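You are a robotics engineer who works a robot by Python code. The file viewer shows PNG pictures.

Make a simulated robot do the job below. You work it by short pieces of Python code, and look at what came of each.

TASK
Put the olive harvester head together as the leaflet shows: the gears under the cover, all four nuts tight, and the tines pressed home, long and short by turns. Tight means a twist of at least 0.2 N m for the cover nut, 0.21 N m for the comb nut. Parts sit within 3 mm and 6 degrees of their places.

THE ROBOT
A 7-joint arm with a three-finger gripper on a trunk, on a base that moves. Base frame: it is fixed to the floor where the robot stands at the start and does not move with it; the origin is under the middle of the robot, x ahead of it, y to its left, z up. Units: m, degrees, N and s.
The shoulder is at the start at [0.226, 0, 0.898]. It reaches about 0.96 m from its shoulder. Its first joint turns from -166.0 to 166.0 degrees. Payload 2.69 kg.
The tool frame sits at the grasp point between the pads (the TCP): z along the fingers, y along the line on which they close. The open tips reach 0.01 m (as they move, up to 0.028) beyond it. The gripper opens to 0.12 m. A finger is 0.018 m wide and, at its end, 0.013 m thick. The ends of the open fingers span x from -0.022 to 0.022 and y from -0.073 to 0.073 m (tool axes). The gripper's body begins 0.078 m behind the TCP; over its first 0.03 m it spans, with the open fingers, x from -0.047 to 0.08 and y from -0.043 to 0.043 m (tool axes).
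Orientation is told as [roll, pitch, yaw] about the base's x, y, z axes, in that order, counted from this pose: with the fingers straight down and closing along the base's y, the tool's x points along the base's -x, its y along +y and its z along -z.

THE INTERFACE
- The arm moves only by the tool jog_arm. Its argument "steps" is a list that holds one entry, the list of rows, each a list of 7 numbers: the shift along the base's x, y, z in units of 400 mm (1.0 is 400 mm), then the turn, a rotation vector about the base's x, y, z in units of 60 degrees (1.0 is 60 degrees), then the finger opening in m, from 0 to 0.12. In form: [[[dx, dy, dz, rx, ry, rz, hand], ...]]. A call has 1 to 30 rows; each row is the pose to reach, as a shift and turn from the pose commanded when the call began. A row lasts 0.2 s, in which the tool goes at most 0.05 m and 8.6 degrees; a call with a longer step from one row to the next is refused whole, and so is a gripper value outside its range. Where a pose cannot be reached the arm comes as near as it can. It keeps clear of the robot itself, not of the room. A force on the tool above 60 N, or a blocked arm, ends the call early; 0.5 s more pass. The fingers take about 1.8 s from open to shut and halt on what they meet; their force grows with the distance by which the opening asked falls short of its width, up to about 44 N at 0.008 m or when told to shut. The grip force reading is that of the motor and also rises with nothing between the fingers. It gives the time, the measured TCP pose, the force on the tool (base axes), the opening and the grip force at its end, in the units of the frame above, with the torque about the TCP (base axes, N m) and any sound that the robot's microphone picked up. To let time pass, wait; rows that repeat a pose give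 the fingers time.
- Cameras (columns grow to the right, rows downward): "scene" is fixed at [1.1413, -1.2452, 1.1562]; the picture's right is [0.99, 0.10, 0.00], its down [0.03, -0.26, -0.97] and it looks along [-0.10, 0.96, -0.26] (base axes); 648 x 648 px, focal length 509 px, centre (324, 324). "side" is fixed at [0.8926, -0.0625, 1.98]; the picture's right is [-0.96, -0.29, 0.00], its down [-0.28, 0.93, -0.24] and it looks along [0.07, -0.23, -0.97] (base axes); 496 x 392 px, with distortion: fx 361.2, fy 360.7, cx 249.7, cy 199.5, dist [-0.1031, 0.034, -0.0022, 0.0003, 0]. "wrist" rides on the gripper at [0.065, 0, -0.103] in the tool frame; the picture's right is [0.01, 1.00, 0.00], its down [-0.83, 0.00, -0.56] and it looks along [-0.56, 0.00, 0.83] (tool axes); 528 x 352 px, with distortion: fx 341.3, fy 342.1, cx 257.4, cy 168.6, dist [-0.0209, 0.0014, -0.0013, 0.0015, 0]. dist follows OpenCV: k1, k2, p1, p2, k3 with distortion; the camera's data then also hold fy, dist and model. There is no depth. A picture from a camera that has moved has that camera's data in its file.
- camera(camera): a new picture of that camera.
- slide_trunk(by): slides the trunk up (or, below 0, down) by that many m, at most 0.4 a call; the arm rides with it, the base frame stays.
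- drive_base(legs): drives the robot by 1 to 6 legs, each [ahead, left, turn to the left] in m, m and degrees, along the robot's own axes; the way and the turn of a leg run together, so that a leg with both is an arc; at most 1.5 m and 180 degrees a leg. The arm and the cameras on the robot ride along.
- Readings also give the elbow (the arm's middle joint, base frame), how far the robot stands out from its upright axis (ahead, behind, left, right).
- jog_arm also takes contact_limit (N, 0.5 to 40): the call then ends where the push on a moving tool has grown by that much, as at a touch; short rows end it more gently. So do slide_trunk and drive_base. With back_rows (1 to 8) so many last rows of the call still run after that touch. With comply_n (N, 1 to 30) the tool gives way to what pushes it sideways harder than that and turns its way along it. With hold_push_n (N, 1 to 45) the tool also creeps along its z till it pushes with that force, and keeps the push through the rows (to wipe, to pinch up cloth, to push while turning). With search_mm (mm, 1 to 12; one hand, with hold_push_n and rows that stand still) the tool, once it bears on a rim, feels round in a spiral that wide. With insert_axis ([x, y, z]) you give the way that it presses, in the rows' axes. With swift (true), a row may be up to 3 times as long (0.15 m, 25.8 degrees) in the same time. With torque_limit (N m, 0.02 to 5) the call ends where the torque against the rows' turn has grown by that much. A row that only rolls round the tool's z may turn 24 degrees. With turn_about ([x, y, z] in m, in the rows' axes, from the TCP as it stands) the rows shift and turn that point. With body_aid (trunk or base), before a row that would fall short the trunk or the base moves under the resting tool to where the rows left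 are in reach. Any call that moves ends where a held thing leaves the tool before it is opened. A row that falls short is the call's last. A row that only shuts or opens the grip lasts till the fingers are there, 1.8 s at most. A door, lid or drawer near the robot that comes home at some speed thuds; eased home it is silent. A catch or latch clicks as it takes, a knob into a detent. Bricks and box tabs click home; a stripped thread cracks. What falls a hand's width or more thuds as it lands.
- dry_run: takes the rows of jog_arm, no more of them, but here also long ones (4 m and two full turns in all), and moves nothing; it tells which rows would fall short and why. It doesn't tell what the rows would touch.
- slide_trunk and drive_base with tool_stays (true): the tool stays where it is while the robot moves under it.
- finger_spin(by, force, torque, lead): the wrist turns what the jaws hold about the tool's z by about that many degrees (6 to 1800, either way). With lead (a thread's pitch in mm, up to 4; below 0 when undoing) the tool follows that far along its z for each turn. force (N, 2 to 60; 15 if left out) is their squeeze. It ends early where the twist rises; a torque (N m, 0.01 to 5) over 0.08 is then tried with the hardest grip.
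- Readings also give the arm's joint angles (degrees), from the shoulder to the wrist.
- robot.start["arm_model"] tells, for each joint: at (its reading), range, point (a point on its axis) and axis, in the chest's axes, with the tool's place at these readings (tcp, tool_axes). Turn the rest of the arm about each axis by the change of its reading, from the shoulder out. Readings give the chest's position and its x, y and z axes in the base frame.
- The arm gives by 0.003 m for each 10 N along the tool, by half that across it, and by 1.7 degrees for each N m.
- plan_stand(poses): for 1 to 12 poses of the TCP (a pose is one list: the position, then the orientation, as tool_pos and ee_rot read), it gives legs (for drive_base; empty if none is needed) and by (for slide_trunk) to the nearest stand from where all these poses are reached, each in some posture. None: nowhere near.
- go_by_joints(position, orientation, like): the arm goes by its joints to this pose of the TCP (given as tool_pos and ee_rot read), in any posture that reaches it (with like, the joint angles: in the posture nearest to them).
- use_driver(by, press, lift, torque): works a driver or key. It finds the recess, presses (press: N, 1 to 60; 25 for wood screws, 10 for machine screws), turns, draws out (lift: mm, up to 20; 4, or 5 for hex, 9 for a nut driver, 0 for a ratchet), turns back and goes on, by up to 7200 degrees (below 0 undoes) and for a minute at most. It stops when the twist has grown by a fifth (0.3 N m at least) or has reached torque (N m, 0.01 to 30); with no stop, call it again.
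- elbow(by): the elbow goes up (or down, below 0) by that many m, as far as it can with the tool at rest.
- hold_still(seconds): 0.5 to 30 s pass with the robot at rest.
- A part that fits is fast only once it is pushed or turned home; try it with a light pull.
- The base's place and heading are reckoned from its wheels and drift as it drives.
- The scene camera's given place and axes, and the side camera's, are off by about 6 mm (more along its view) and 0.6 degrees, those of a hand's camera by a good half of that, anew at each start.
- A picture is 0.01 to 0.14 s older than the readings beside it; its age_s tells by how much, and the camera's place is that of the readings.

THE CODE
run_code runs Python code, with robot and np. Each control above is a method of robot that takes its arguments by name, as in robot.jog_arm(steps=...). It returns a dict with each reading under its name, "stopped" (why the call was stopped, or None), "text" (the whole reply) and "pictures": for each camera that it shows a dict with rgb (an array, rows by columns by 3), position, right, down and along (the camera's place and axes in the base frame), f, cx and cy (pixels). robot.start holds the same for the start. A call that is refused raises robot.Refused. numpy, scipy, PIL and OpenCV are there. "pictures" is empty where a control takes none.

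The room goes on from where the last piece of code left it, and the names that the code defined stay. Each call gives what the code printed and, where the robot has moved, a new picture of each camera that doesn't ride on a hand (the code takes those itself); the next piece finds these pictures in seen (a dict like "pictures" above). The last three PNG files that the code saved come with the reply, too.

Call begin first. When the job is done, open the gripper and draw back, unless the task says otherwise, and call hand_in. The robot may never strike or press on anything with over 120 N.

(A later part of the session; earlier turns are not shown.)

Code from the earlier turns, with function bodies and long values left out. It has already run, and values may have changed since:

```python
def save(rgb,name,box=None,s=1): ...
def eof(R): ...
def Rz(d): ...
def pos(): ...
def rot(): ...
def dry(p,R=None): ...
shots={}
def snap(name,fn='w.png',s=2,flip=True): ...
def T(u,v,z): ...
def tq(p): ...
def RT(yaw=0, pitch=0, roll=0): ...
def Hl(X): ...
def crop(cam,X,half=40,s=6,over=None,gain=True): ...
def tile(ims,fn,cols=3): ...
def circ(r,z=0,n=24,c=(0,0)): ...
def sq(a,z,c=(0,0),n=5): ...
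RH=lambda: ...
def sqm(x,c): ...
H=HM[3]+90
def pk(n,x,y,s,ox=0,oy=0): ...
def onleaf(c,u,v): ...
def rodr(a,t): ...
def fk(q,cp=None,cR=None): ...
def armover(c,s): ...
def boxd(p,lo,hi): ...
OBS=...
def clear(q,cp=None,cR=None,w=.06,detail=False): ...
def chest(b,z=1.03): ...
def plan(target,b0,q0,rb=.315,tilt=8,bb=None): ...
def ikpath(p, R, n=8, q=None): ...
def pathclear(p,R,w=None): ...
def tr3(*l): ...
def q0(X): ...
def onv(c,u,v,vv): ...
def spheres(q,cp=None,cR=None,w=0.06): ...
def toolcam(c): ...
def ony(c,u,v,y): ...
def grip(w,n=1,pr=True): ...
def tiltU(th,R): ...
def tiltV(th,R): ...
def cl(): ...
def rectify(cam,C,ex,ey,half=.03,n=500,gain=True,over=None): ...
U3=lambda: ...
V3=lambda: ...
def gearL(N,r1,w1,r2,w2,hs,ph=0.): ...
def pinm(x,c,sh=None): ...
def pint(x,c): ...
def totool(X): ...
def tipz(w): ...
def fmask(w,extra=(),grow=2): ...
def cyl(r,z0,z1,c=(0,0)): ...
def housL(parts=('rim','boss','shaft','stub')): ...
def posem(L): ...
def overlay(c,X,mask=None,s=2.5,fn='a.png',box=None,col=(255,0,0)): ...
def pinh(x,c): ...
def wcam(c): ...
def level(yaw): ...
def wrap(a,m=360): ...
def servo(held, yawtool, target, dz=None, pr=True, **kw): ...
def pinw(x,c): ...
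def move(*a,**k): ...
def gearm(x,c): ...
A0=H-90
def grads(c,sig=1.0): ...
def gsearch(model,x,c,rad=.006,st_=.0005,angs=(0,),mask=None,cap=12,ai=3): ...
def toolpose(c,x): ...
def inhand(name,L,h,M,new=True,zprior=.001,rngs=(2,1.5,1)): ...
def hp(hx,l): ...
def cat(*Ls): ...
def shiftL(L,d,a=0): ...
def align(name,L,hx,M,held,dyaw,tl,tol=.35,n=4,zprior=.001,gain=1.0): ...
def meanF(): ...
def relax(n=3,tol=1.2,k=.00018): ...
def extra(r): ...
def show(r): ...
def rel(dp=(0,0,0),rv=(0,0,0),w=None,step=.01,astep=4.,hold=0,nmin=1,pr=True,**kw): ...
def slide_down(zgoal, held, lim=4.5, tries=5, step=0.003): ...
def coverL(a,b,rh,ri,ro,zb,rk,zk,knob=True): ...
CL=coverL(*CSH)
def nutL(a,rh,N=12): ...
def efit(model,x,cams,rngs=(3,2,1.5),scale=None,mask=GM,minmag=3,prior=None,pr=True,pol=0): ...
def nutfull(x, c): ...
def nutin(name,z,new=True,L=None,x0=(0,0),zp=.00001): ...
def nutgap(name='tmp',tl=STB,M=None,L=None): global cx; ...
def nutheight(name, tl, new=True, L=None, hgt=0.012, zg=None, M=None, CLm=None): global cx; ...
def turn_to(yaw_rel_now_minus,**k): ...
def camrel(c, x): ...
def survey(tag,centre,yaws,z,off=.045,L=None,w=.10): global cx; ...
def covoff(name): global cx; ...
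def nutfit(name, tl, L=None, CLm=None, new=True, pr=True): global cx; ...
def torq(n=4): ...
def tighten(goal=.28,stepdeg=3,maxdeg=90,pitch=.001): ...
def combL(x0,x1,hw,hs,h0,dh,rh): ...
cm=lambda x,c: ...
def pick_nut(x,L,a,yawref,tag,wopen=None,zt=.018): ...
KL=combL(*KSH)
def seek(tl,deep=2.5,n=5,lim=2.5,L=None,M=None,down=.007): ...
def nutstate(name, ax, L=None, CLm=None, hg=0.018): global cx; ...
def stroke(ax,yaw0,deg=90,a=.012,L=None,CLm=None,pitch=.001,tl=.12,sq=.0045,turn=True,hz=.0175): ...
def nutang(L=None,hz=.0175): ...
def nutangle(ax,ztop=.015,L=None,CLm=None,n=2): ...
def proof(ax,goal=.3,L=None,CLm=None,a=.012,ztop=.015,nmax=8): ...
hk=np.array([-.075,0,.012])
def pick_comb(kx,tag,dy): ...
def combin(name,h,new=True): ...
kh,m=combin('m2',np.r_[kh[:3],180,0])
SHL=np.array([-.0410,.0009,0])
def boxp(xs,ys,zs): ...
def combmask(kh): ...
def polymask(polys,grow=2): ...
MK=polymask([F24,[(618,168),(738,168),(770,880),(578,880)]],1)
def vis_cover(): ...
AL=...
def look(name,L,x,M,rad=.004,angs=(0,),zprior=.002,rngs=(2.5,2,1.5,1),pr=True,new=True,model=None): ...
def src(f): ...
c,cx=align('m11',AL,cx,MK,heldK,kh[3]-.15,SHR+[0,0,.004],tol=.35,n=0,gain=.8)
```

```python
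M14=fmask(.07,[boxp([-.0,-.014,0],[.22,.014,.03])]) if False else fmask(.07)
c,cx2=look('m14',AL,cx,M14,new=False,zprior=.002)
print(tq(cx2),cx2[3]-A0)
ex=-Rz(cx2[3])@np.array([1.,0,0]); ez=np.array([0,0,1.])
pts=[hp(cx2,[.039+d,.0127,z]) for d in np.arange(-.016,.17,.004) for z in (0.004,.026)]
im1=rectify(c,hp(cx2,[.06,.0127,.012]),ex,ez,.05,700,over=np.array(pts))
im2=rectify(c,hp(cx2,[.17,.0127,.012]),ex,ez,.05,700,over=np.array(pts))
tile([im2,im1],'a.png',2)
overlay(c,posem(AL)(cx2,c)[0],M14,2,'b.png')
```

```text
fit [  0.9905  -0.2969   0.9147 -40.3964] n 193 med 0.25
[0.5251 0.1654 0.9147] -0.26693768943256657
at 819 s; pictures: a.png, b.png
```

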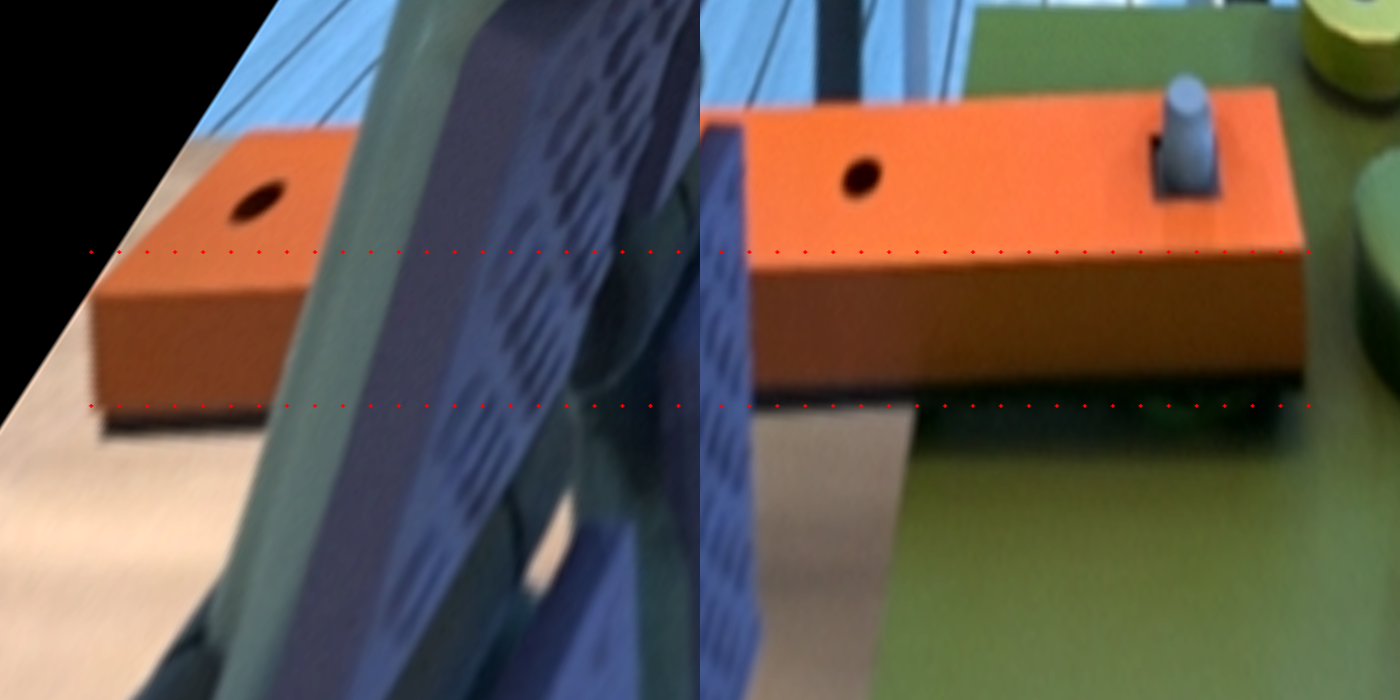

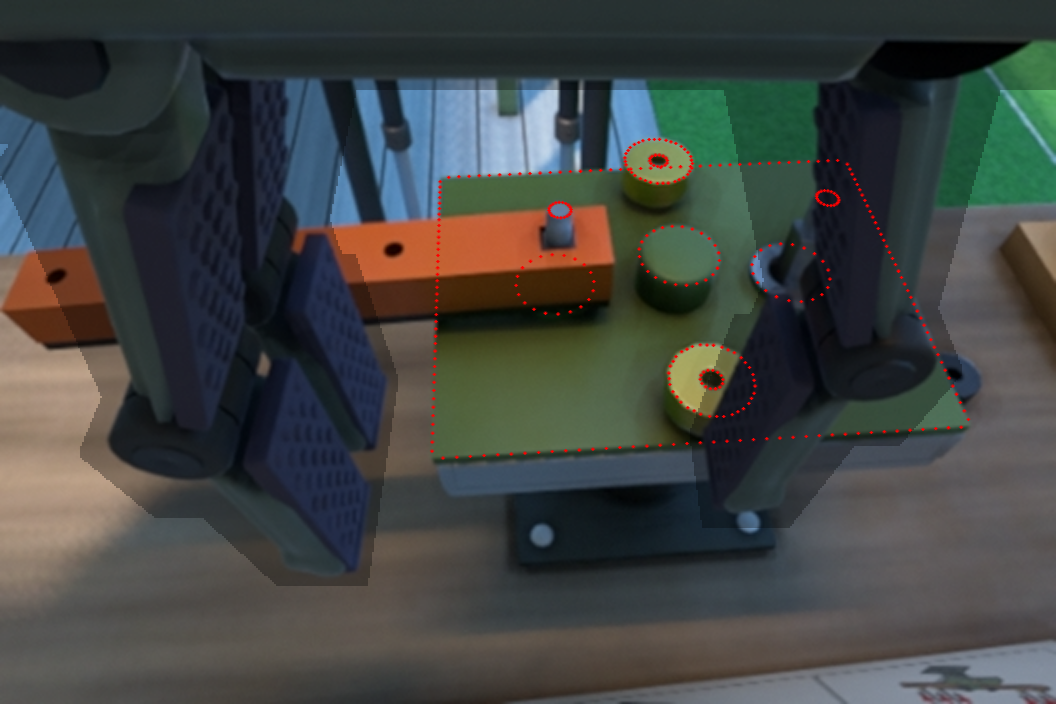

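```python
move(T(.485,.258,.975),RT(-184),step=.015,hold=1); cl()
c,cx2=look('m15',CL,cx2,fmask(.07),zprior=.002)
ex=-Rz(cx2[3])@np.array([1.,0,0])
pts=[hp(cx2,[-.041+d,.0009+.005,z]) for d in (-.008,.008) for z in np.arange(0,.041,.002)]
im1=rectify(c,hp(cx2,[-.041,.0009+.005,.02]),ex,ez,.03,800,over=np.array(pts))
save(im1,'a.png'); save(c['rgb'][::-1,::-1],'b.png',None,2)
```

```text
t 820.3 uvz [0.4842 0.2597 0.9746] rot [0.1, 0.2, -134.1] F [0.2, 0.6, 0.4] M [-0.03, 0.03, -0.01] w 0.0696 g 0.0 | stop: None
  q [34.0, 106.4, -78.9, 93.1, -73.0, 99.7, 66.1] elb [0.7796 0.0635 1.1404] tcp [0.4842 0.2597 0.9746] {'housing': (0.05, 'grip')}
fit [  0.9898  -0.2967   0.9135 -40.5236] n 93 med 0.23
at 820 s; pictures: scene, side, a.png, b.png
```

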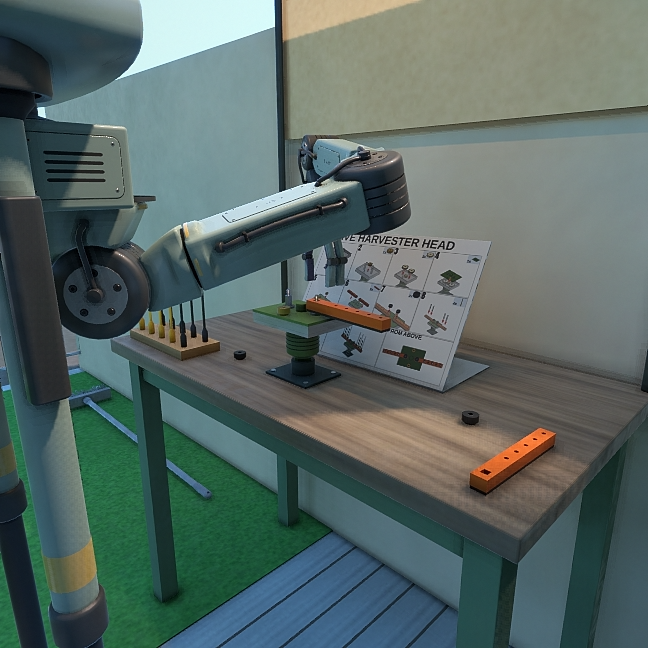

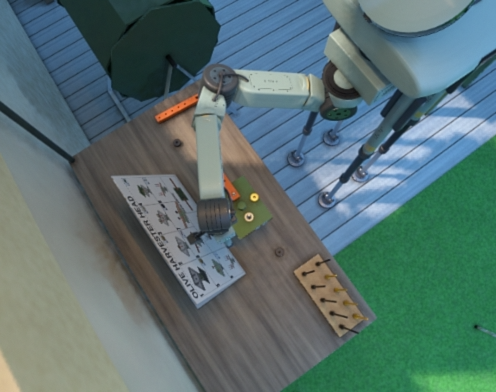

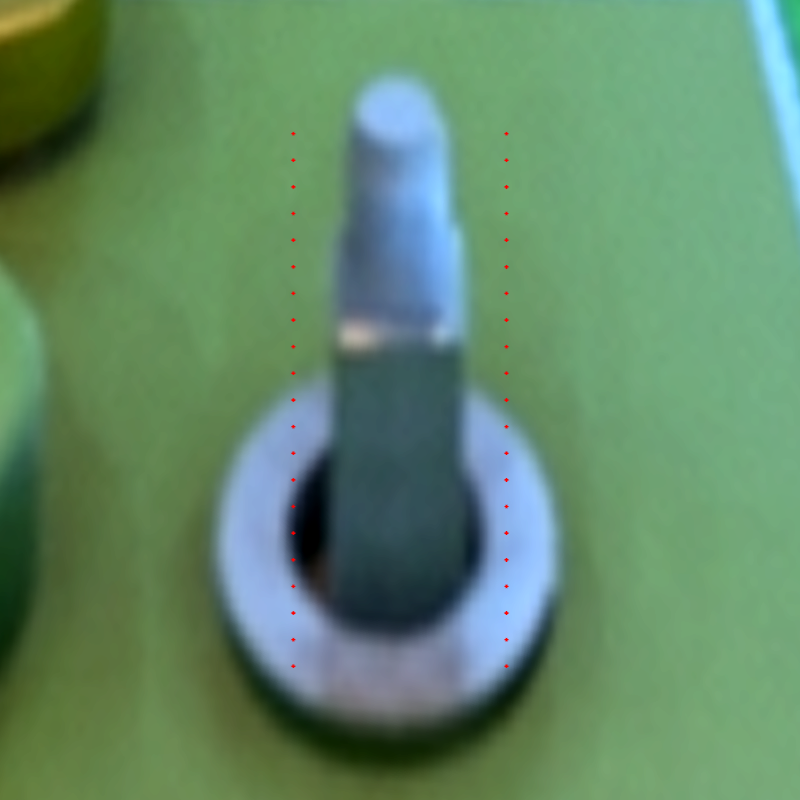

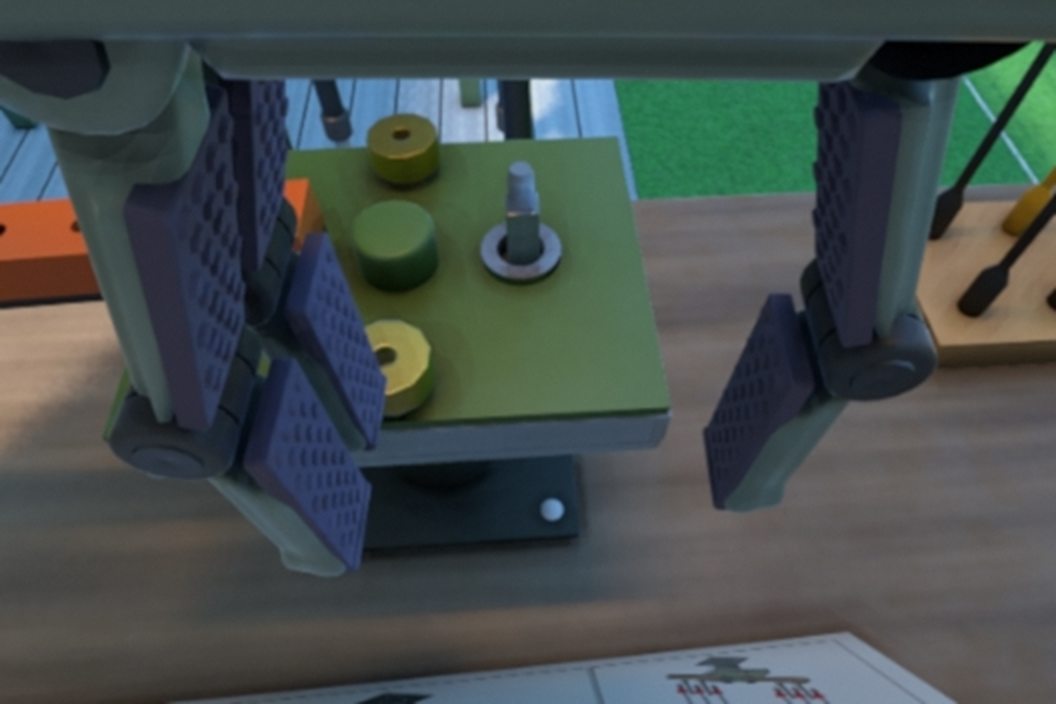

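```python
print(hk)
kx1=np.r_[T(.9744,.0565,.802),A0+86.3]
move(T(.52,.22,1.01),RT(-184),w=.042,step=.015,pr=False)
p=kx1[:3]+[0,0,.06]-level(kx1[3]+180)@hk; print(tq(p))
print(dry(np.r_[p[:2],1.0],RT(-184))); print(dry(p-[0,0,.06],RT(-184)))
```

```text
[-0.075  0.     0.012]
[0.9792 0.1313 0.874 ]
every row is in reach
every row is in reach
at 822 s; pictures: scene, side
```

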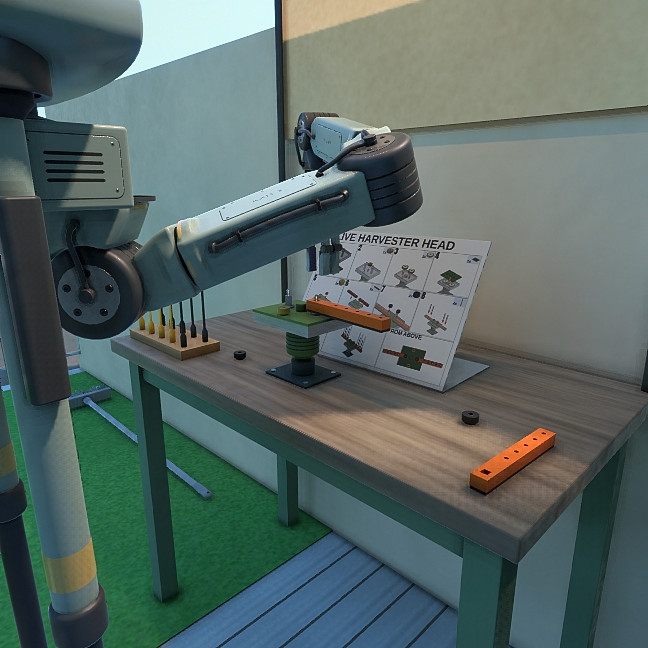

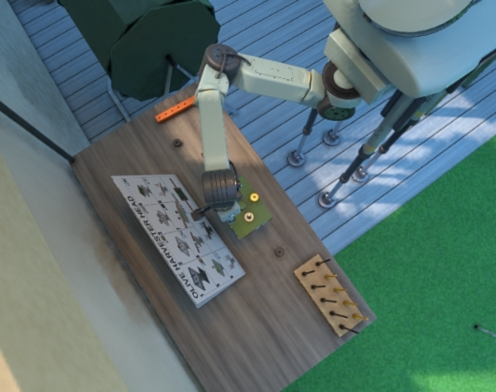

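```python
move(np.r_[p[:2],1.01],RT(-184),step=.025); cl()
move(p,level(kx1[3]+180),step=.02,hold=2); cl()
c,kx1=look('k1',KL,kx1,fmask(.042),.006,range(-3,4,1),zprior=.001); print(tq(kx1),kx1[3]-A0)
overlay(c,posem(KL)(kx1,c)[0],fmask(.042),2,'a.png')
```

```text
t 826.0 uvz [0.9795 0.13   1.0119] rot [-0.1, -0.3, -134.1] F [-1.1, 0.3, 0.5] M [-0.01, 0.0, -0.01] w 0.0417 g 0.1 | stop: None
  q [91.4, 107.4, -75.5, 89.0, -72.0, 104.4, 5.9] elb [ 0.9568 -0.2168  1.1501] tcp [0.9795 0.13   1.0119] {}
t 828.1 uvz [0.9778 0.1354 0.873 ] rot [-0.1, -0.1, -133.9] F [-0.08, 0.21, 0.1] M [0.03, -0.01, 0.0] w 0.0417 g 0.1 | stop: None
  q [93.2, 97.5, -85.7, 97.7, -81.9, 93.4, 8.6] elb [ 0.972  -0.2281  1.0818] tcp [0.9778 0.1354 0.873 ] {}
fit [ 1.2682 -0.6691  0.8032 46.2407] n 71 med 0.22
[0.9773 0.0598 0.8032] 86.37014030984915
at 828 s; pictures: scene, side, a.png
```

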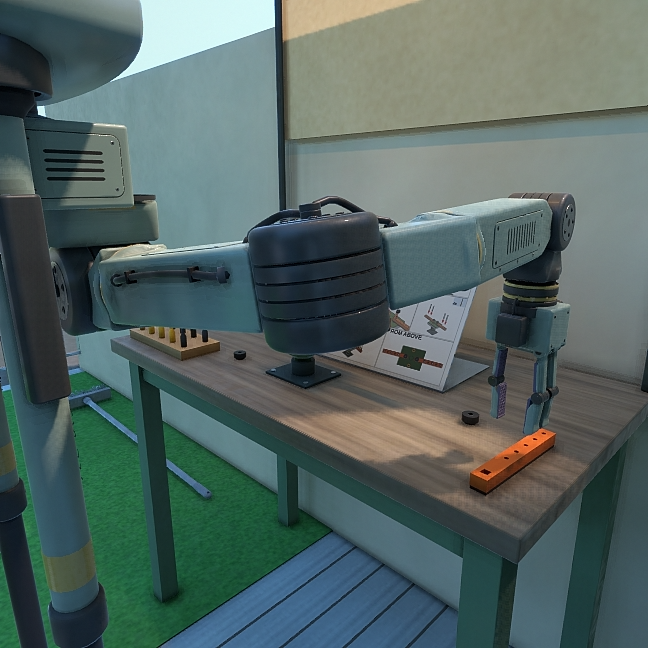

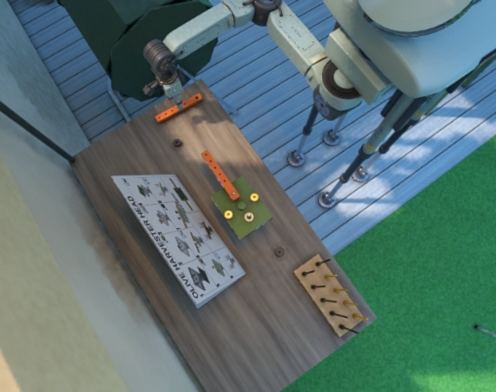

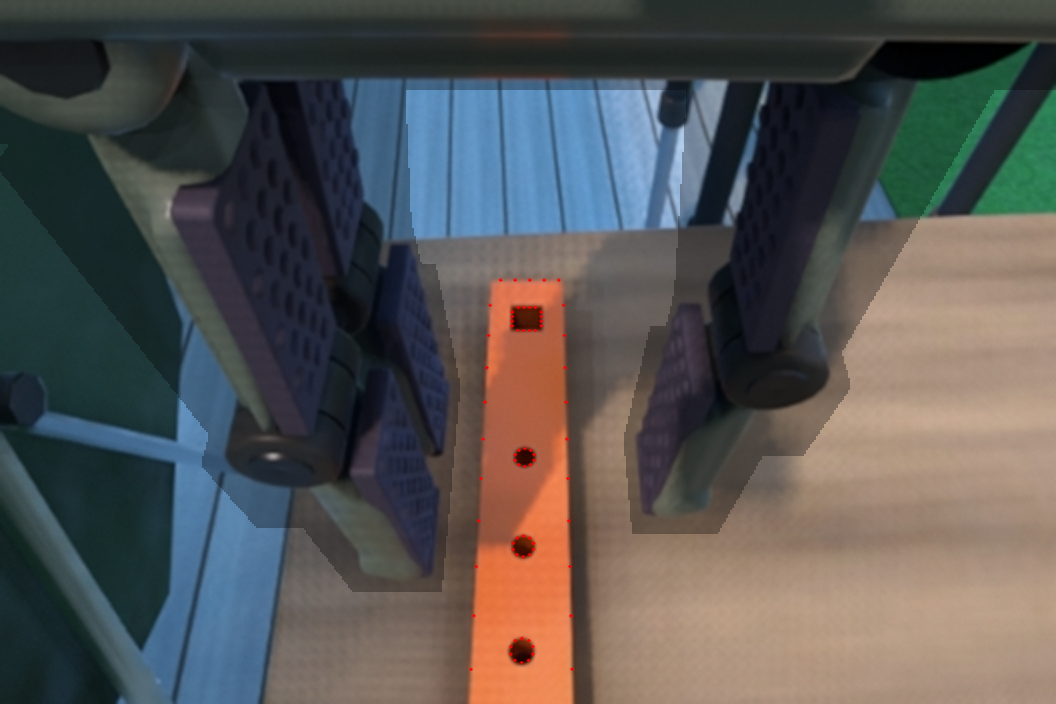

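```python
kh2=kh.copy()
k0=pick_comb(kx1,'k2',180); print(k0)
kh,m_=combin('k3',np.r_[k0,0]); tc=toolcam(shots['k3'])
overlay(tc,m_(kh,tc)[0],None,2,'a.png')
```

```text
[ -0.0728   0.0003   0.0395 179.7619]
t 831.0 uvz [0.9812 0.1349 0.812 ] rot [0.3, 0.1, -133.3] F [-0.4, 0.1, -0.2] M [0.01, 0.01, 0.0] w 0.0417 g 0.1 | stop: None
err mm (u,v,z) [ 0.3  -1.01  1.79] yaw -0.48 tilt [0.3 0.1] obj [0.9774 0.059  0.8017] 86.35
t 833.4 uvz [0.9812 0.1348 0.8121] rot [0.3, 0.1, -133.3] F [-0.1, -0.17, 0.0] M [-0.03, -0.01, -0.01] w 0.024 g 44.0 | stop: None
tilt at grasp [   0.3    0.1 -133.3]
t 834.8 uvz [0.9833 0.135  0.8556] rot [0.3, 0.1, -133.4] F [0.6, -0.4, -1.1] M [-0.02, 0.02, -0.04] w 0.024 g 43.8 | stop: None
[  -0.076     0.0004    0.0102 -179.5229]
fit [  -0.0757   -0.0001    0.0105 -179.8441   -0.5431] n 56 med 0.24
at 835 s; pictures: scene, side, a.png
```

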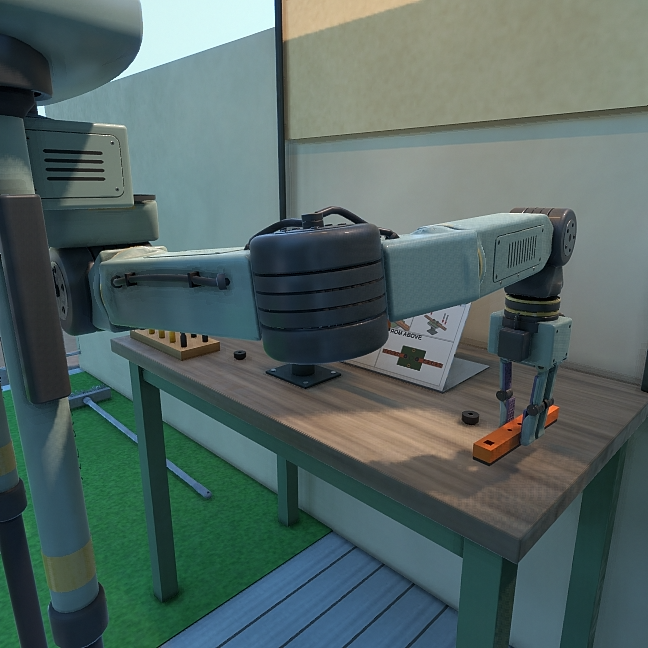

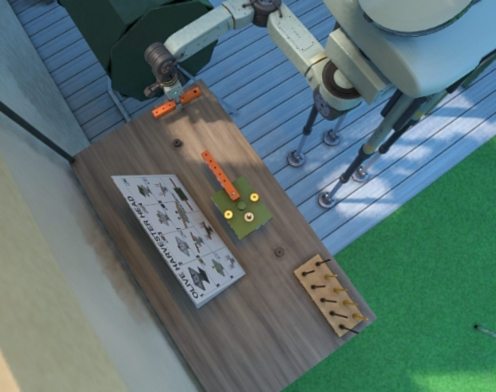

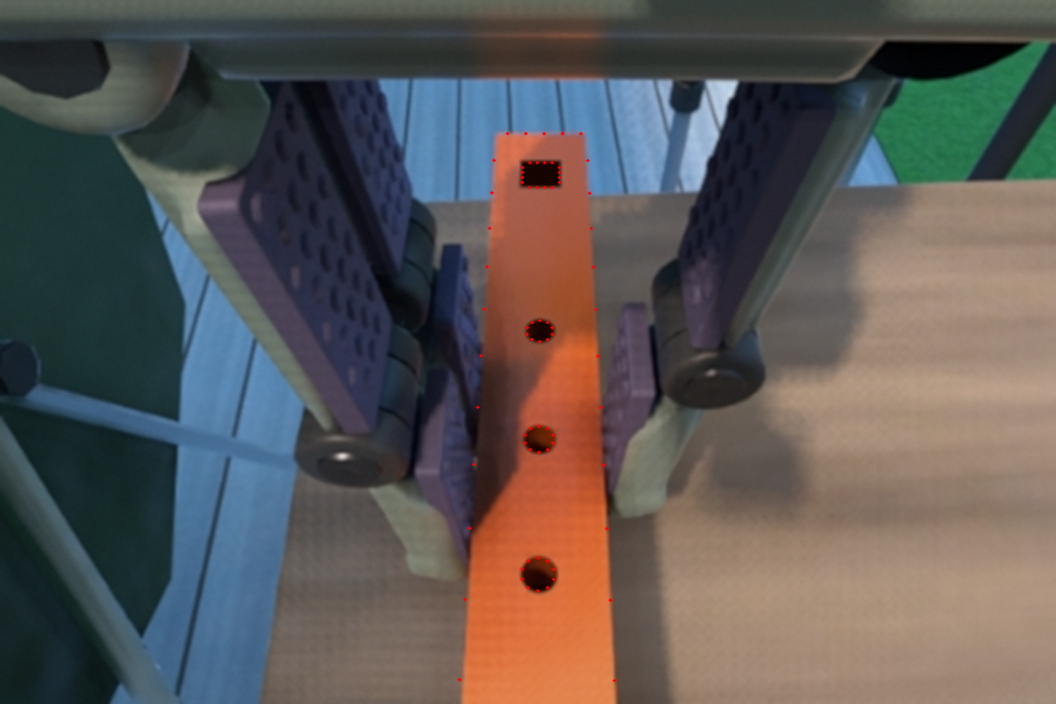

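```python
kh[3]=180.16; heldK=np.array([-.0757,-.0002,.0105+.021])
keep=~((AL[0][:,0]>.02)&(np.abs(AL[0][:,1])<.018)&(AL[0][:,2]<.02)); AL2=(AL[0][keep],AL[1][keep]); print(keep.sum(),len(keep))
move(np.r_[pos()[:2],1.02],None,step=.025,pr=False)
move(T(.80,.14,1.02),RT(-90),step=.025,astep=7); cl()
tgt=hp(cx,SHL+[0,0,.0374+.03]); R_=level(cx[3]+0.0); print(eof(R_)[2]-H)
p=tgt-R_@heldK; print(tq(p)); print(dry(np.r_[p[:2],1.02],R_))
move(np.r_[p[:2],1.02],R_,step=.025,hold=2); cl()
c,cx=look('n1',AL2,cx,MK,.006); print(tq(cx),cx[3]-A0)
overlay(c,posem(AL2)(cx,c)[0],MK,2,'a.png')
```

```text
332 364
t 840.0 uvz [0.8011 0.1403 1.0232] rot [-0.1, 0.0, -40.2] F [0.1, -0.6, -1.0] M [0.03, 0.02, -0.03] w 0.024 g 44.0 | stop: None
  q [83.9, 107.7, -67.6, 108.1, -65.4, 104.6, -59.1] elb [ 0.9494 -0.1701  1.1539] tcp [0.8011 0.1403 1.0232] {}
-90.34777183805788
[0.4062 0.1685 1.0141]
every row is in reach
t 843.8 uvz [0.4066 0.1681 1.0205] rot [-0.1, 0.1, -40.4] F [-0.56, 0.34, -1.06] M [0.0, -0.02, -0.02] w 0.024 g 43.6 | stop: None
  q [29.0, 114.0, -75.2, 101.4, -63.2, 98.4, -12.3] elb [0.7459 0.0624 1.1869] tcp [0.4066 0.1681 1.0205] {}
fit [  0.9916  -0.2981   0.9135 -40.3886] n 73 med 0.1
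[0.5267 0.1652 0.9135] -0.25908619873430894
at 844 s; pictures: scene, side, a.png
```

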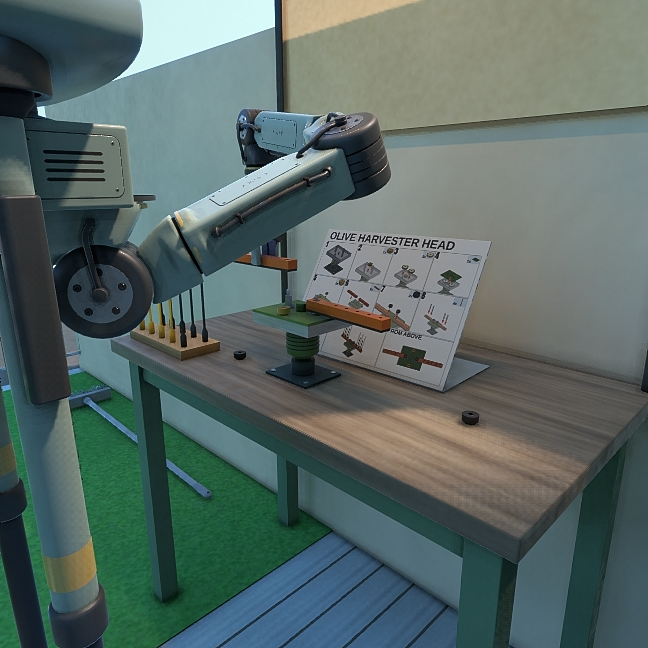

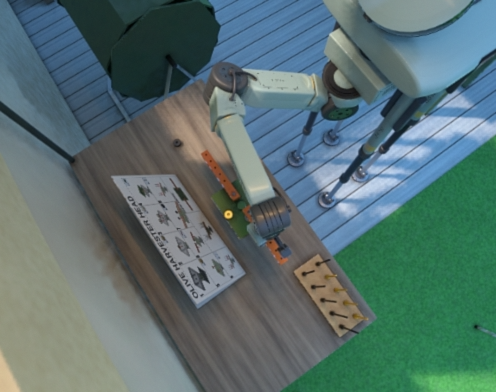

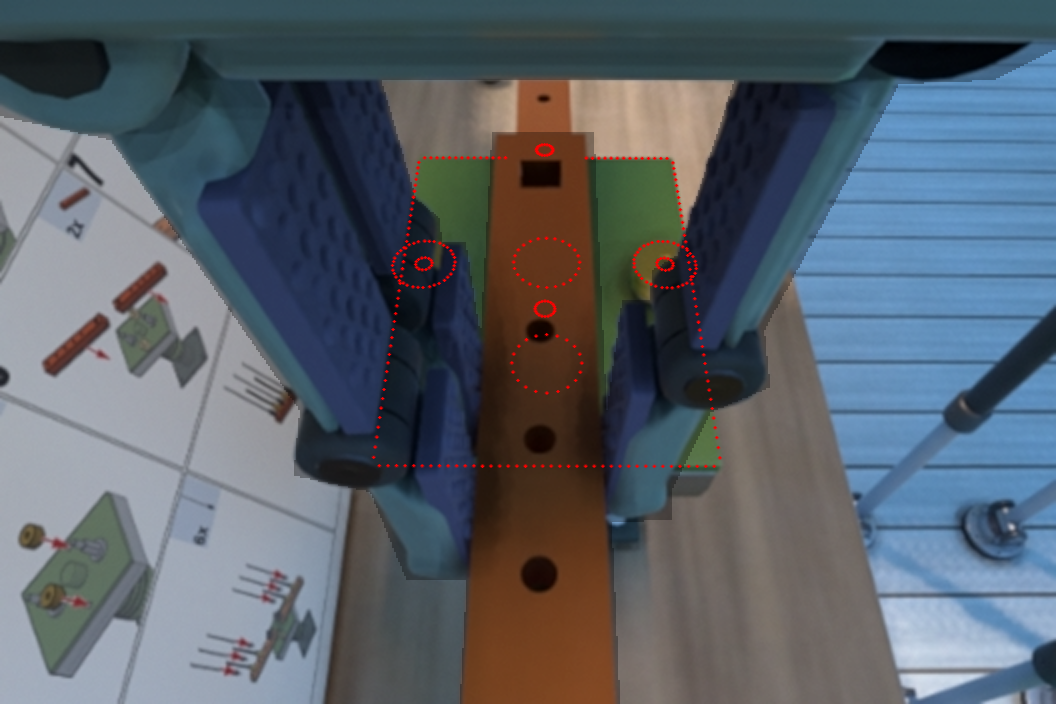

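```python
servo(heldK,cx[3],hp(cx,SHL+[0,0,.0374+.006]),step=.005,hold=2,contact_limit=3)
c,cx=align('n2',AL2,cx,MK,heldK,0.0,SHL+[0,0,.0374],tol=.5,n=3,gain=.8)
overlay(c,posem(AL2)(cx,c)[0],MK,2,'a.png'); print(combin('n2',kh,new=False)[0])
```

```text
shift mm (u,v,z) [  3.4   -1.22 -32.11] turn [ 0.01 -0.14  0.01]
t 845.7 uvz [0.4088 0.1667 0.9879] rot [0.0, 0.1, -40.4] F [0.06, -0.27, -0.96] M [0.02, -0.01, 0.0] w 0.024 g 43.6 | stop: None
err mm (u,v,z) [-0.15  0.62 -5.02] yaw -0.13 tilt [0.  0.1] obj [0.5252 0.1656 0.9138] -0.4
err mm (u,v,z) [-0.14 -0.99 -4.75] yaw -0.22 tilt [0.  0.1] obj [0.525  0.1655 0.9138] -0.49
err mm (u,v,z) [ 0.98 -0.29 -4.69] yaw -0.17 tilt [0.  0.1] obj [0.5255 0.1655 0.914 ] -0.44
err mm (u,v,z) [-0.24  0.77 -4.89] yaw -0.14 tilt [0.  0.1] obj [0.5261 0.1657 0.9137] -0.41
fit [ -0.0755  -0.0002   0.0104 180.2373  -0.7003] n 53 med 0.22
[ -0.0755  -0.0002   0.0104 180.2373  -0.7003]
at 848 s; pictures: scene, side, a.png
```

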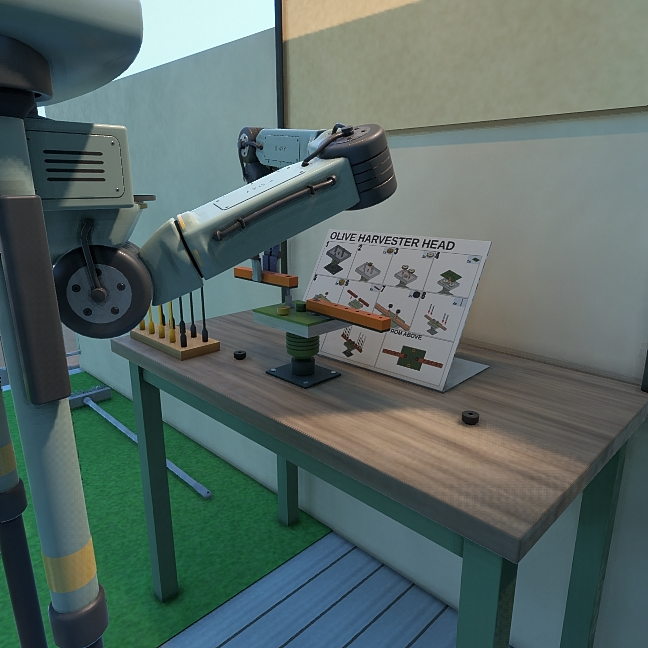

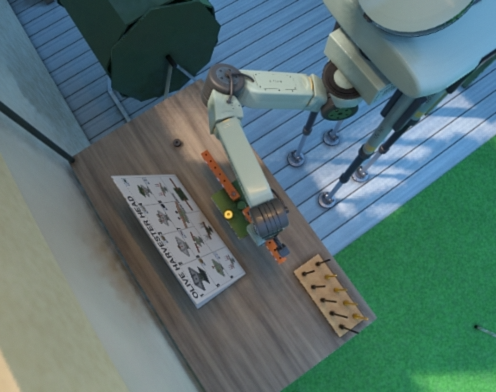

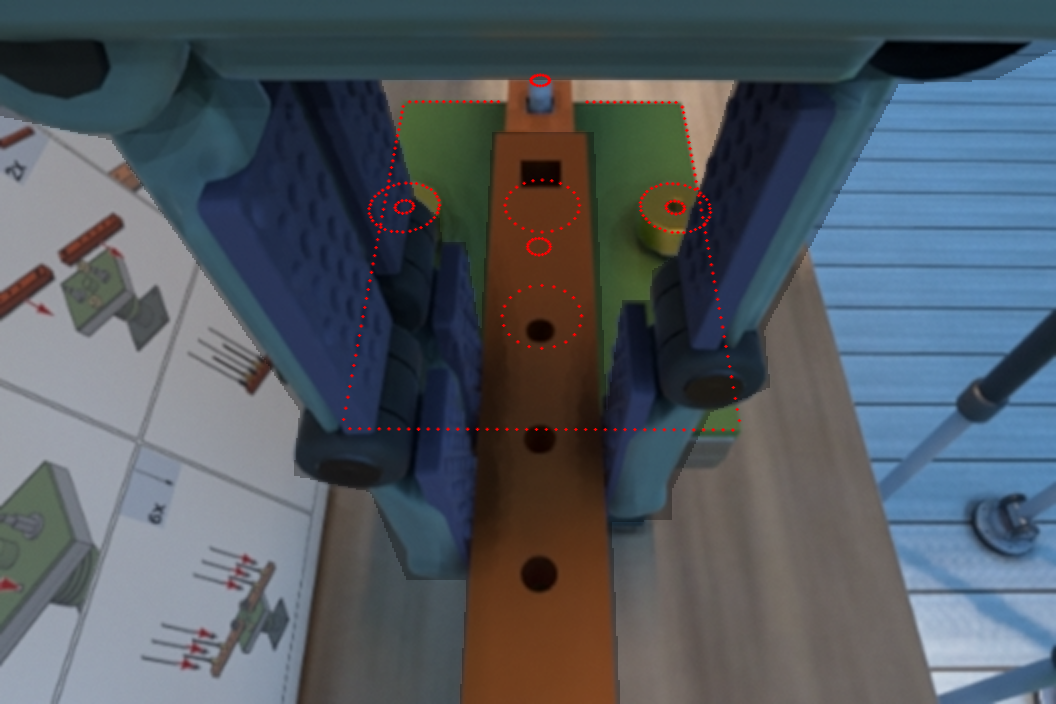

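```python
r=rel([0,0,-.015],step=.002,contact_limit=3)
if not r['stopped']:
    c,cx=align('n3',AL2,cx,MK,heldK,0.0,SHL+[0,0,.0241],tol=.4,n=4,gain=.6)
    print(meanF())
    r=rel([0,0,-.009],step=.0015,contact_limit=3)
c,cx=align('n4',AL2,cx,MK,heldK,0.0,SHL+[0,0,.0241],tol=.4,n=0,gain=.6)
print(meanF()); snap('n4','a.png',2)
```

```text
t 849.8 uvz [0.4095 0.1677 0.9727] rot [0.0, 0.1, -40.4] F [0.1, 0.5, -1.6] M [-0.02, 0.02, 0.04] w 0.024 g 43.0 | stop: None
err mm (u,v,z) [ 0.54  0.01 -3.48] yaw 0.03 tilt [0.  0.1] obj [0.5267 0.1661 0.9135] -0.24
err mm (u,v,z) [ 0.62  0.2  -3.45] yaw -0.07 tilt [0.  0.1] obj [0.5267 0.1661 0.9137] -0.34
err mm (u,v,z) [-0.31  0.16 -2.49] yaw -0.13 tilt [0.  0.1] obj [0.5261 0.1661 0.9133] -0.4
[-0.24  0.06 -0.99]
t 853.4 uvz [0.4095 0.1668 0.9708] rot [0.0, 0.1, -40.4] F [-1.1, 1.0, 0.8] M [-0.02, -0.03, -0.02] w 0.024 g 43.9 | stop: stopped in row 4: the force on the tool changed by as much as was aske
err mm (u,v,z) [-0.66 -0.31 -1.28] yaw -0.05 tilt [0.  0.1] obj [0.5255 0.1648 0.9138] -0.32
[-0.75  0.52 -0.17]
at 854 s; pictures: scene, side, a.png
```

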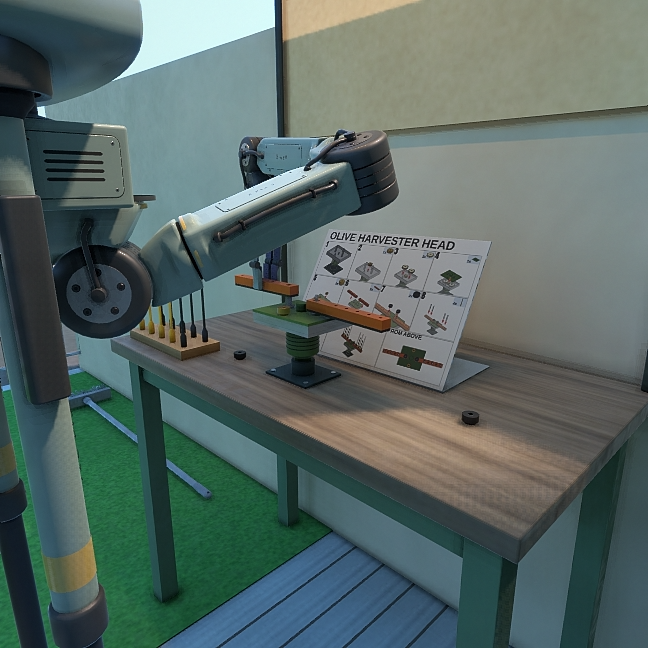

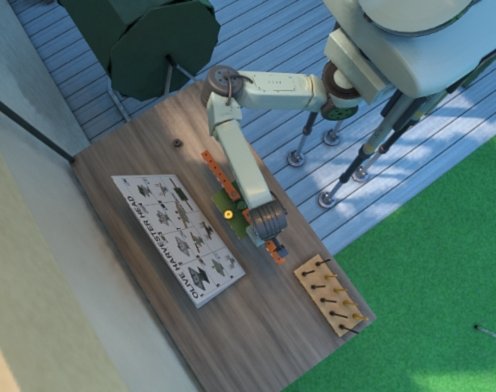

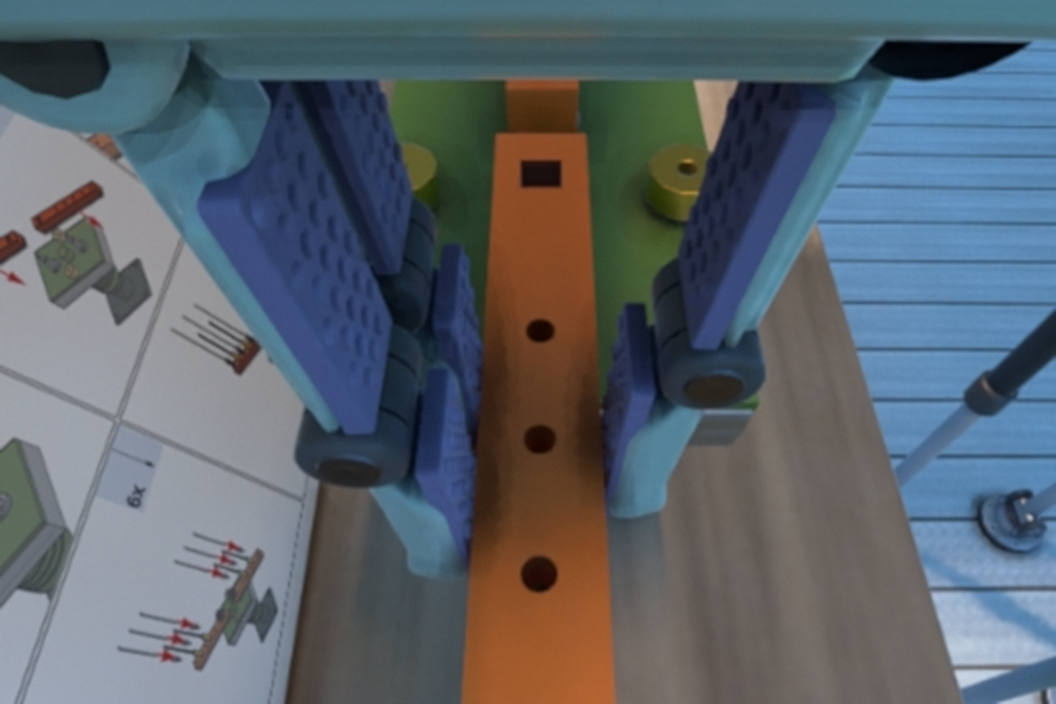

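```python
for k in range(4):
    c,cx=align('n3',AL2,cx,MK,heldK,0.0,SHL+[0,0,.0241],tol=.3,n=3,gain=.6)
    r=rel([0,0,-.006],step=.001,contact_limit=3)
    c,cx=align('n4',AL2,cx,MK,heldK,0.0,SHL+[0,0,.0241],tol=.4,n=0,gain=.6)
    dz=(hp(cx,SHL+[0,0,.0241])-(c['tp']+c['tR']@heldK))[2]
    if dz>.0005: break
print(meanF(),dz)
```

```text
err mm (u,v,z) [ 0.01 -0.46 -1.36] yaw -0.02 tilt [-0.2  0.2] obj [0.5261 0.1647 0.9136] -0.29
err mm (u,v,z) [-0.33  0.02 -1.53] yaw -0.24 tilt [-0.1  0.1] obj [0.526  0.1647 0.9137] -0.41
err mm (u,v,z) [-0.17  0.14 -1.45] yaw -0.22 tilt [-0.1 -0.2] obj [0.5261 0.1647 0.9138] -0.39
t 856.8 uvz [0.4092 0.1672 0.9695] rot [-0.1, -0.3, -40.3] F [-2.7, 2.0, 1.1] M [-0.03, -0.03, 0.0] w 0.024 g 44.0 | stop: stopped in row 4: the force on the tool changed by as much as was aske
err mm (u,v,z) [ 0.59 -0.44 -0.72] yaw 0.13 tilt [-0.1 -0.3] obj [0.5266 0.1654 0.9136] -0.04
err mm (u,v,z) [ 0.6  -0.34 -0.79] yaw 0.06 tilt [-0.1 -0.3] obj [0.5266 0.1654 0.9135] -0.11
err mm (u,v,z) [ 0.39 -0.15 -0.95] yaw -0.16 tilt [-0.1 -0.3] obj [0.5264 0.1654 0.9133] -0.33
err mm (u,v,z) [-0.04  0.23 -1.11] yaw -0.28 tilt [ 0.  -0.3] obj [0.5261 0.1655 0.9134] -0.35
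t 859.3 uvz [0.4093 0.1669 0.9695] rot [0.1, -0.4, -40.3] F [-0.8, 1.0, 1.2] M [-0.02, -0.04, -0.01] w 0.024 g 43.3 | stop: stopped in row 3: the force on the tool changed by as much as was aske
err mm (u,v,z) [ 0.55  0.13 -1.11] yaw -0.06 tilt [ 0.1 -0.4] obj [0.5267 0.1656 0.9133] -0.23
err mm (u,v,z) [ 0.5   0.21 -1.18] yaw -0.14 tilt [ 0.1 -0.4] obj [0.5267 0.1656 0.9132] -0.31
err mm (u,v,z) [ 0.02 -0.04 -1.05] yaw -0.28 tilt [0.  0.2] obj [0.5264 0.1648 0.9135] -0.45
t 861.1 uvz [0.4096 0.167  0.9702] rot [-0.1, 0.1, -40.4] F [-2.5, 2.0, 1.6] M [-0.07, -0.06, -0.02] w 0.024 g 43.8 | stop: stopped in row 3: the force on the tool changed by as much as was aske
err mm (u,v,z) [ 0.56 -0.46 -0.81] yaw 0.07 tilt [-0.1  0.1] obj [0.5268 0.1648 0.9137] -0.2
err mm (u,v,z) [ 0.38 -0.42 -0.86] yaw 0.02 tilt [-0.1  0.1] obj [0.5267 0.1648 0.9136] -0.26
err mm (u,v,z) [-0.3  -0.51 -1.04] yaw -0.06 tilt [-0.1  0.2] obj [0.5263 0.1646 0.9137] -0.33
err mm (u,v,z) [-0.02 -0.45 -1.22] yaw -0.09 tilt [-0.1  0.2] obj [0.5265 0.1646 0.9135] -0.37
err mm (u,v,z) [-0.33  0.21 -1.55] yaw -0.22 tilt [0.1 0.2] obj [0.5269 0.1659 0.9132] -0.29
t 864.4 uvz [0.4105 0.1668 0.9703] rot [0.0, 0.0, -40.3] F [-0.7, 1.4, 0.2] M [-0.03, -0.04, 0.04] w 0.024 g 43.7 | stop: stopped in row 4: the force on the tool changed by as much as was aske
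err mm (u,v,z) [-0.4   0.23 -1.61] yaw -0.27 tilt [0. 0.] obj [0.5268 0.1654 0.9131] -0.44
[-0.98  1.81  0.7 ] -0.0016098148604768436
at 865 s; pictures: scene, side
```

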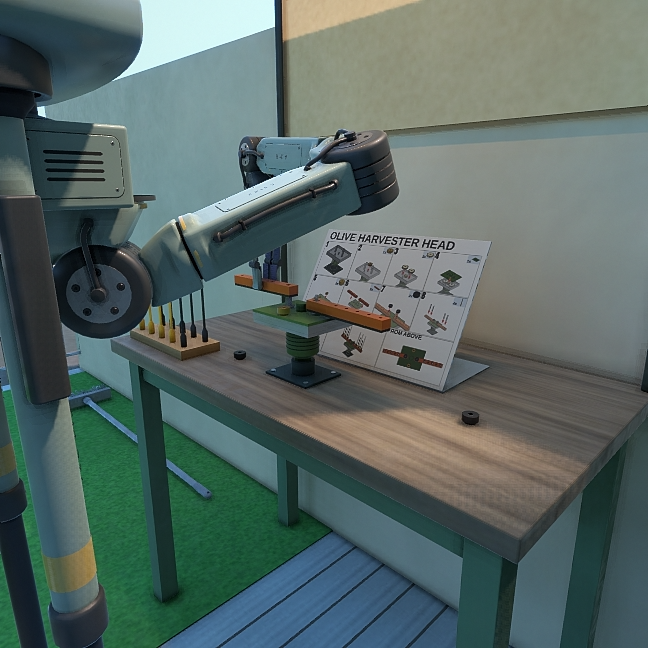

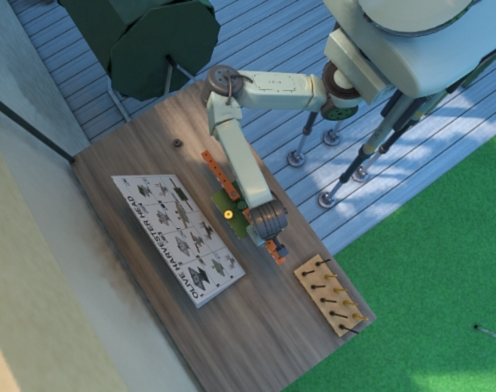

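```python
ims=[]
for nm in ('m15','m13'):
    c,x=look(nm,CL if nm=='m15' else AL2,cx,fmask(.07 if nm=='m15' else .0385),new=False,zprior=.002)
    e1=Rz(x[3])@np.array([1.,0,0]); e2=Rz(x[3])@np.array([0,1.,0])
    for z in (.0245,.0374):
        sq=np.array([hp(x,[-.041+a,.0009+b,z]) for a in (-.005,0,.005) for b in (-.005,0,.005)])
        ims.append(rectify(c,hp(x,[-.041,.0009,z]),e1,e2,.012,500,over=sq))
tile(ims,'a.png',2)
```

```text
fit [  0.9897  -0.2968   0.9133 -40.5363] n 91 med 0.2
fit [  0.9915  -0.2964   0.9137 -40.5311] n 157 med 0.27
at 865 s; pictures: a.png
```

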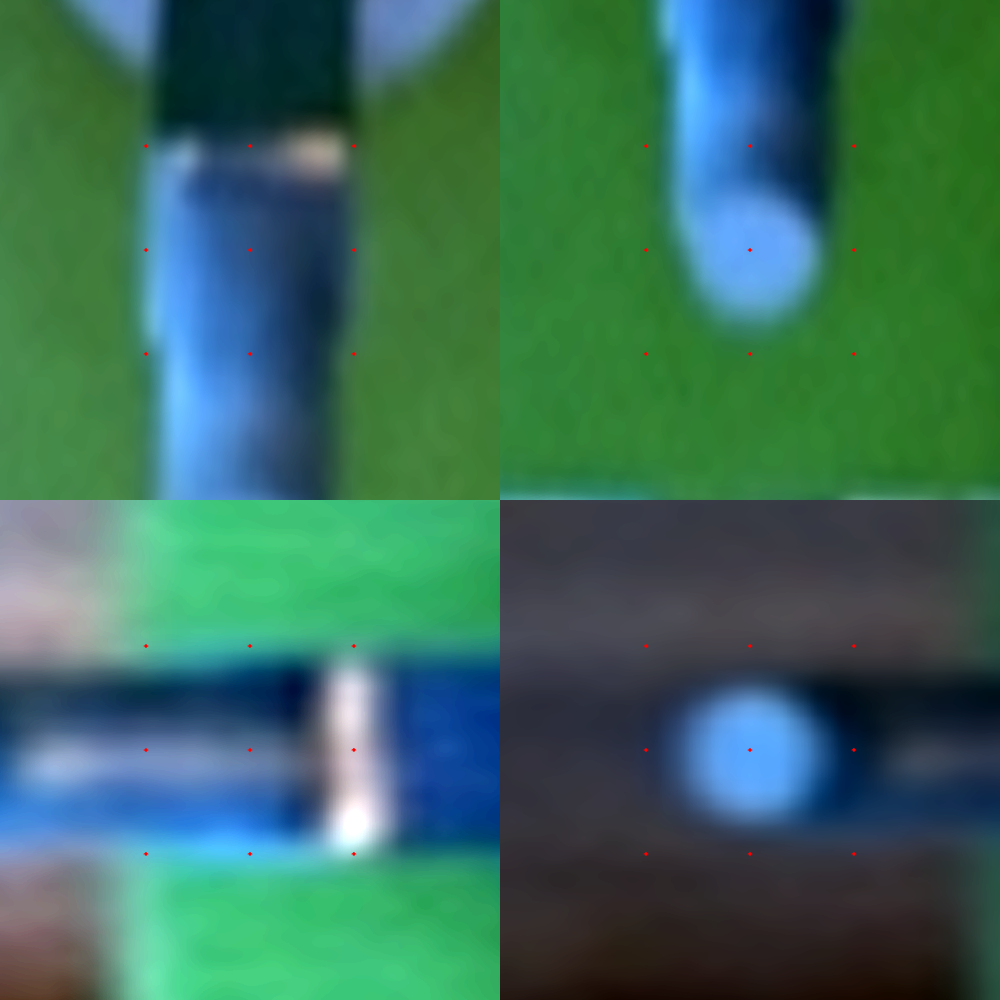

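```python
SHL2=np.array([-.0408,.0006,0])
rel([0,0,.002],pr=False)
def hubturn(deg,dp=(0,0,0),held=None,**kw):
    h=rot()@(heldK if held is None else held); return rel(np.array(dp)+(h-Rz(deg)@h),[0,0,deg],**kw)
hubturn(1.7,hold=1)
for k in range(3):
    c,cx=align('n3',AL2,cx,MK,heldK,1.8,SHL2+[0,0,.0241],tol=.3,n=3,gain=.6)
    r=rel([0,0,-.007],step=.001,contact_limit=3)
    c,cx=align('n4',AL2,cx,MK,heldK,1.8,SHL2+[0,0,.0241],tol=.4,n=0,gain=.6)
    dz=(hp(cx,SHL+[0,0,.0241])-(c['tp']+c['tR']@heldK))[2]
    if dz>.0005: break
    rel([0,0,.002],pr=False)
print(meanF(),dz)
```

```text
t 866.3 uvz [0.4104 0.1642 0.9717] rot [-0.1, 0.4, -39.0] F [-2.6, 1.8, -0.4] M [0.01, 0.04, 0.03] w 0.024 g 43.8 | stop: None
err mm (u,v,z) [-0.77  0.64 -2.27] yaw 0.56 tilt [-0.1  0.4] obj [0.5259 0.1654 0.9133] -0.11
err mm (u,v,z) [-0.14  0.34 -2.35] yaw -0.15 tilt [ 0.2 -0.1] obj [0.5266 0.1655 0.9139] -0.32
err mm (u,v,z) [-0.04  0.41 -2.35] yaw -0.26 tilt [ 0.2 -0.1] obj [0.5267 0.1655 0.9135] -0.43
err mm (u,v,z) [-0.27 -0.12 -2.23] yaw -0.19 tilt [0.2 0. ] obj [0.5264 0.1656 0.9138] -0.36
t 870.1 uvz [0.41   0.1639 0.9703] rot [0.2, -0.1, -38.5] F [-1.7, 1.1, -0.1] M [-0.02, -0.03, -0.02] w 0.024 g 43.9 | stop: stopped in row 5: the force on the tool changed by as much as was aske
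err mm (u,v,z) [-0.38 -0.65 -1.13] yaw -0.22 tilt [ 0.2 -0.1] obj [0.5262 0.1644 0.9137] -0.39
err mm (u,v,z) [-0.83 -0.9  -1.7 ] yaw -0.2 tilt [ 0.2 -0.1] obj [0.5257 0.1646 0.9138] -0.37
err mm (u,v,z) [ 0.19 -0.18 -2.32] yaw -0.23 tilt [ 0.2 -0.1] obj [0.5266 0.165  0.9133] -0.4
t 872.8 uvz [0.4082 0.1637 0.9702] rot [0.2, -0.1, -38.5] F [-0.3, 0.5, -0.6] M [0.01, -0.01, 0.01] w 0.024 g 43.6 | stop: stopped in row 4: the force on the tool changed by as much as was aske
err mm (u,v,z) [ 0.89 -0.11 -0.55] yaw -0.36 tilt [ 0.2 -0.1] obj [0.5256 0.1646 0.9142] -0.53
err mm (u,v,z) [ 0.1   0.43 -2.54] yaw -0.27 tilt [ 0.2 -0.1] obj [0.5268 0.1661 0.9139] -0.44
err mm (u,v,z) [ 0.66 -0.43 -2.73] yaw -0.21 tilt [ 0.2 -0.1] obj [0.5256 0.1648 0.9143] -0.38
err mm (u,v,z) [ 0.56 -0.35 -2.64] yaw -0.21 tilt [ 0.2 -0.1] obj [0.5256 0.1648 0.9144] -0.38
err mm (u,v,z) [-0.39 -1.2  -2.97] yaw -0.15 tilt [ 0.2 -0.1] obj [0.5266 0.1656 0.9142] -0.32
t 877.0 uvz [0.4106 0.1625 0.9695] rot [0.3, -0.2, -38.4] F [-0.6, 1.6, -1.0] M [0.0, -0.07, 0.05] w 0.024 g 43.7 | stop: stopped in row 6: the force on the tool changed by as much as was aske
err mm (u,v,z) [-0.56  0.61 -0.54] yaw -0.1 tilt [ 0.3 -0.2] obj [0.5266 0.1647 0.9136] -0.17
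[ 0.1   0.42 -1.18] -0.000537559886660155
at 878 s; pictures: scene, side
```

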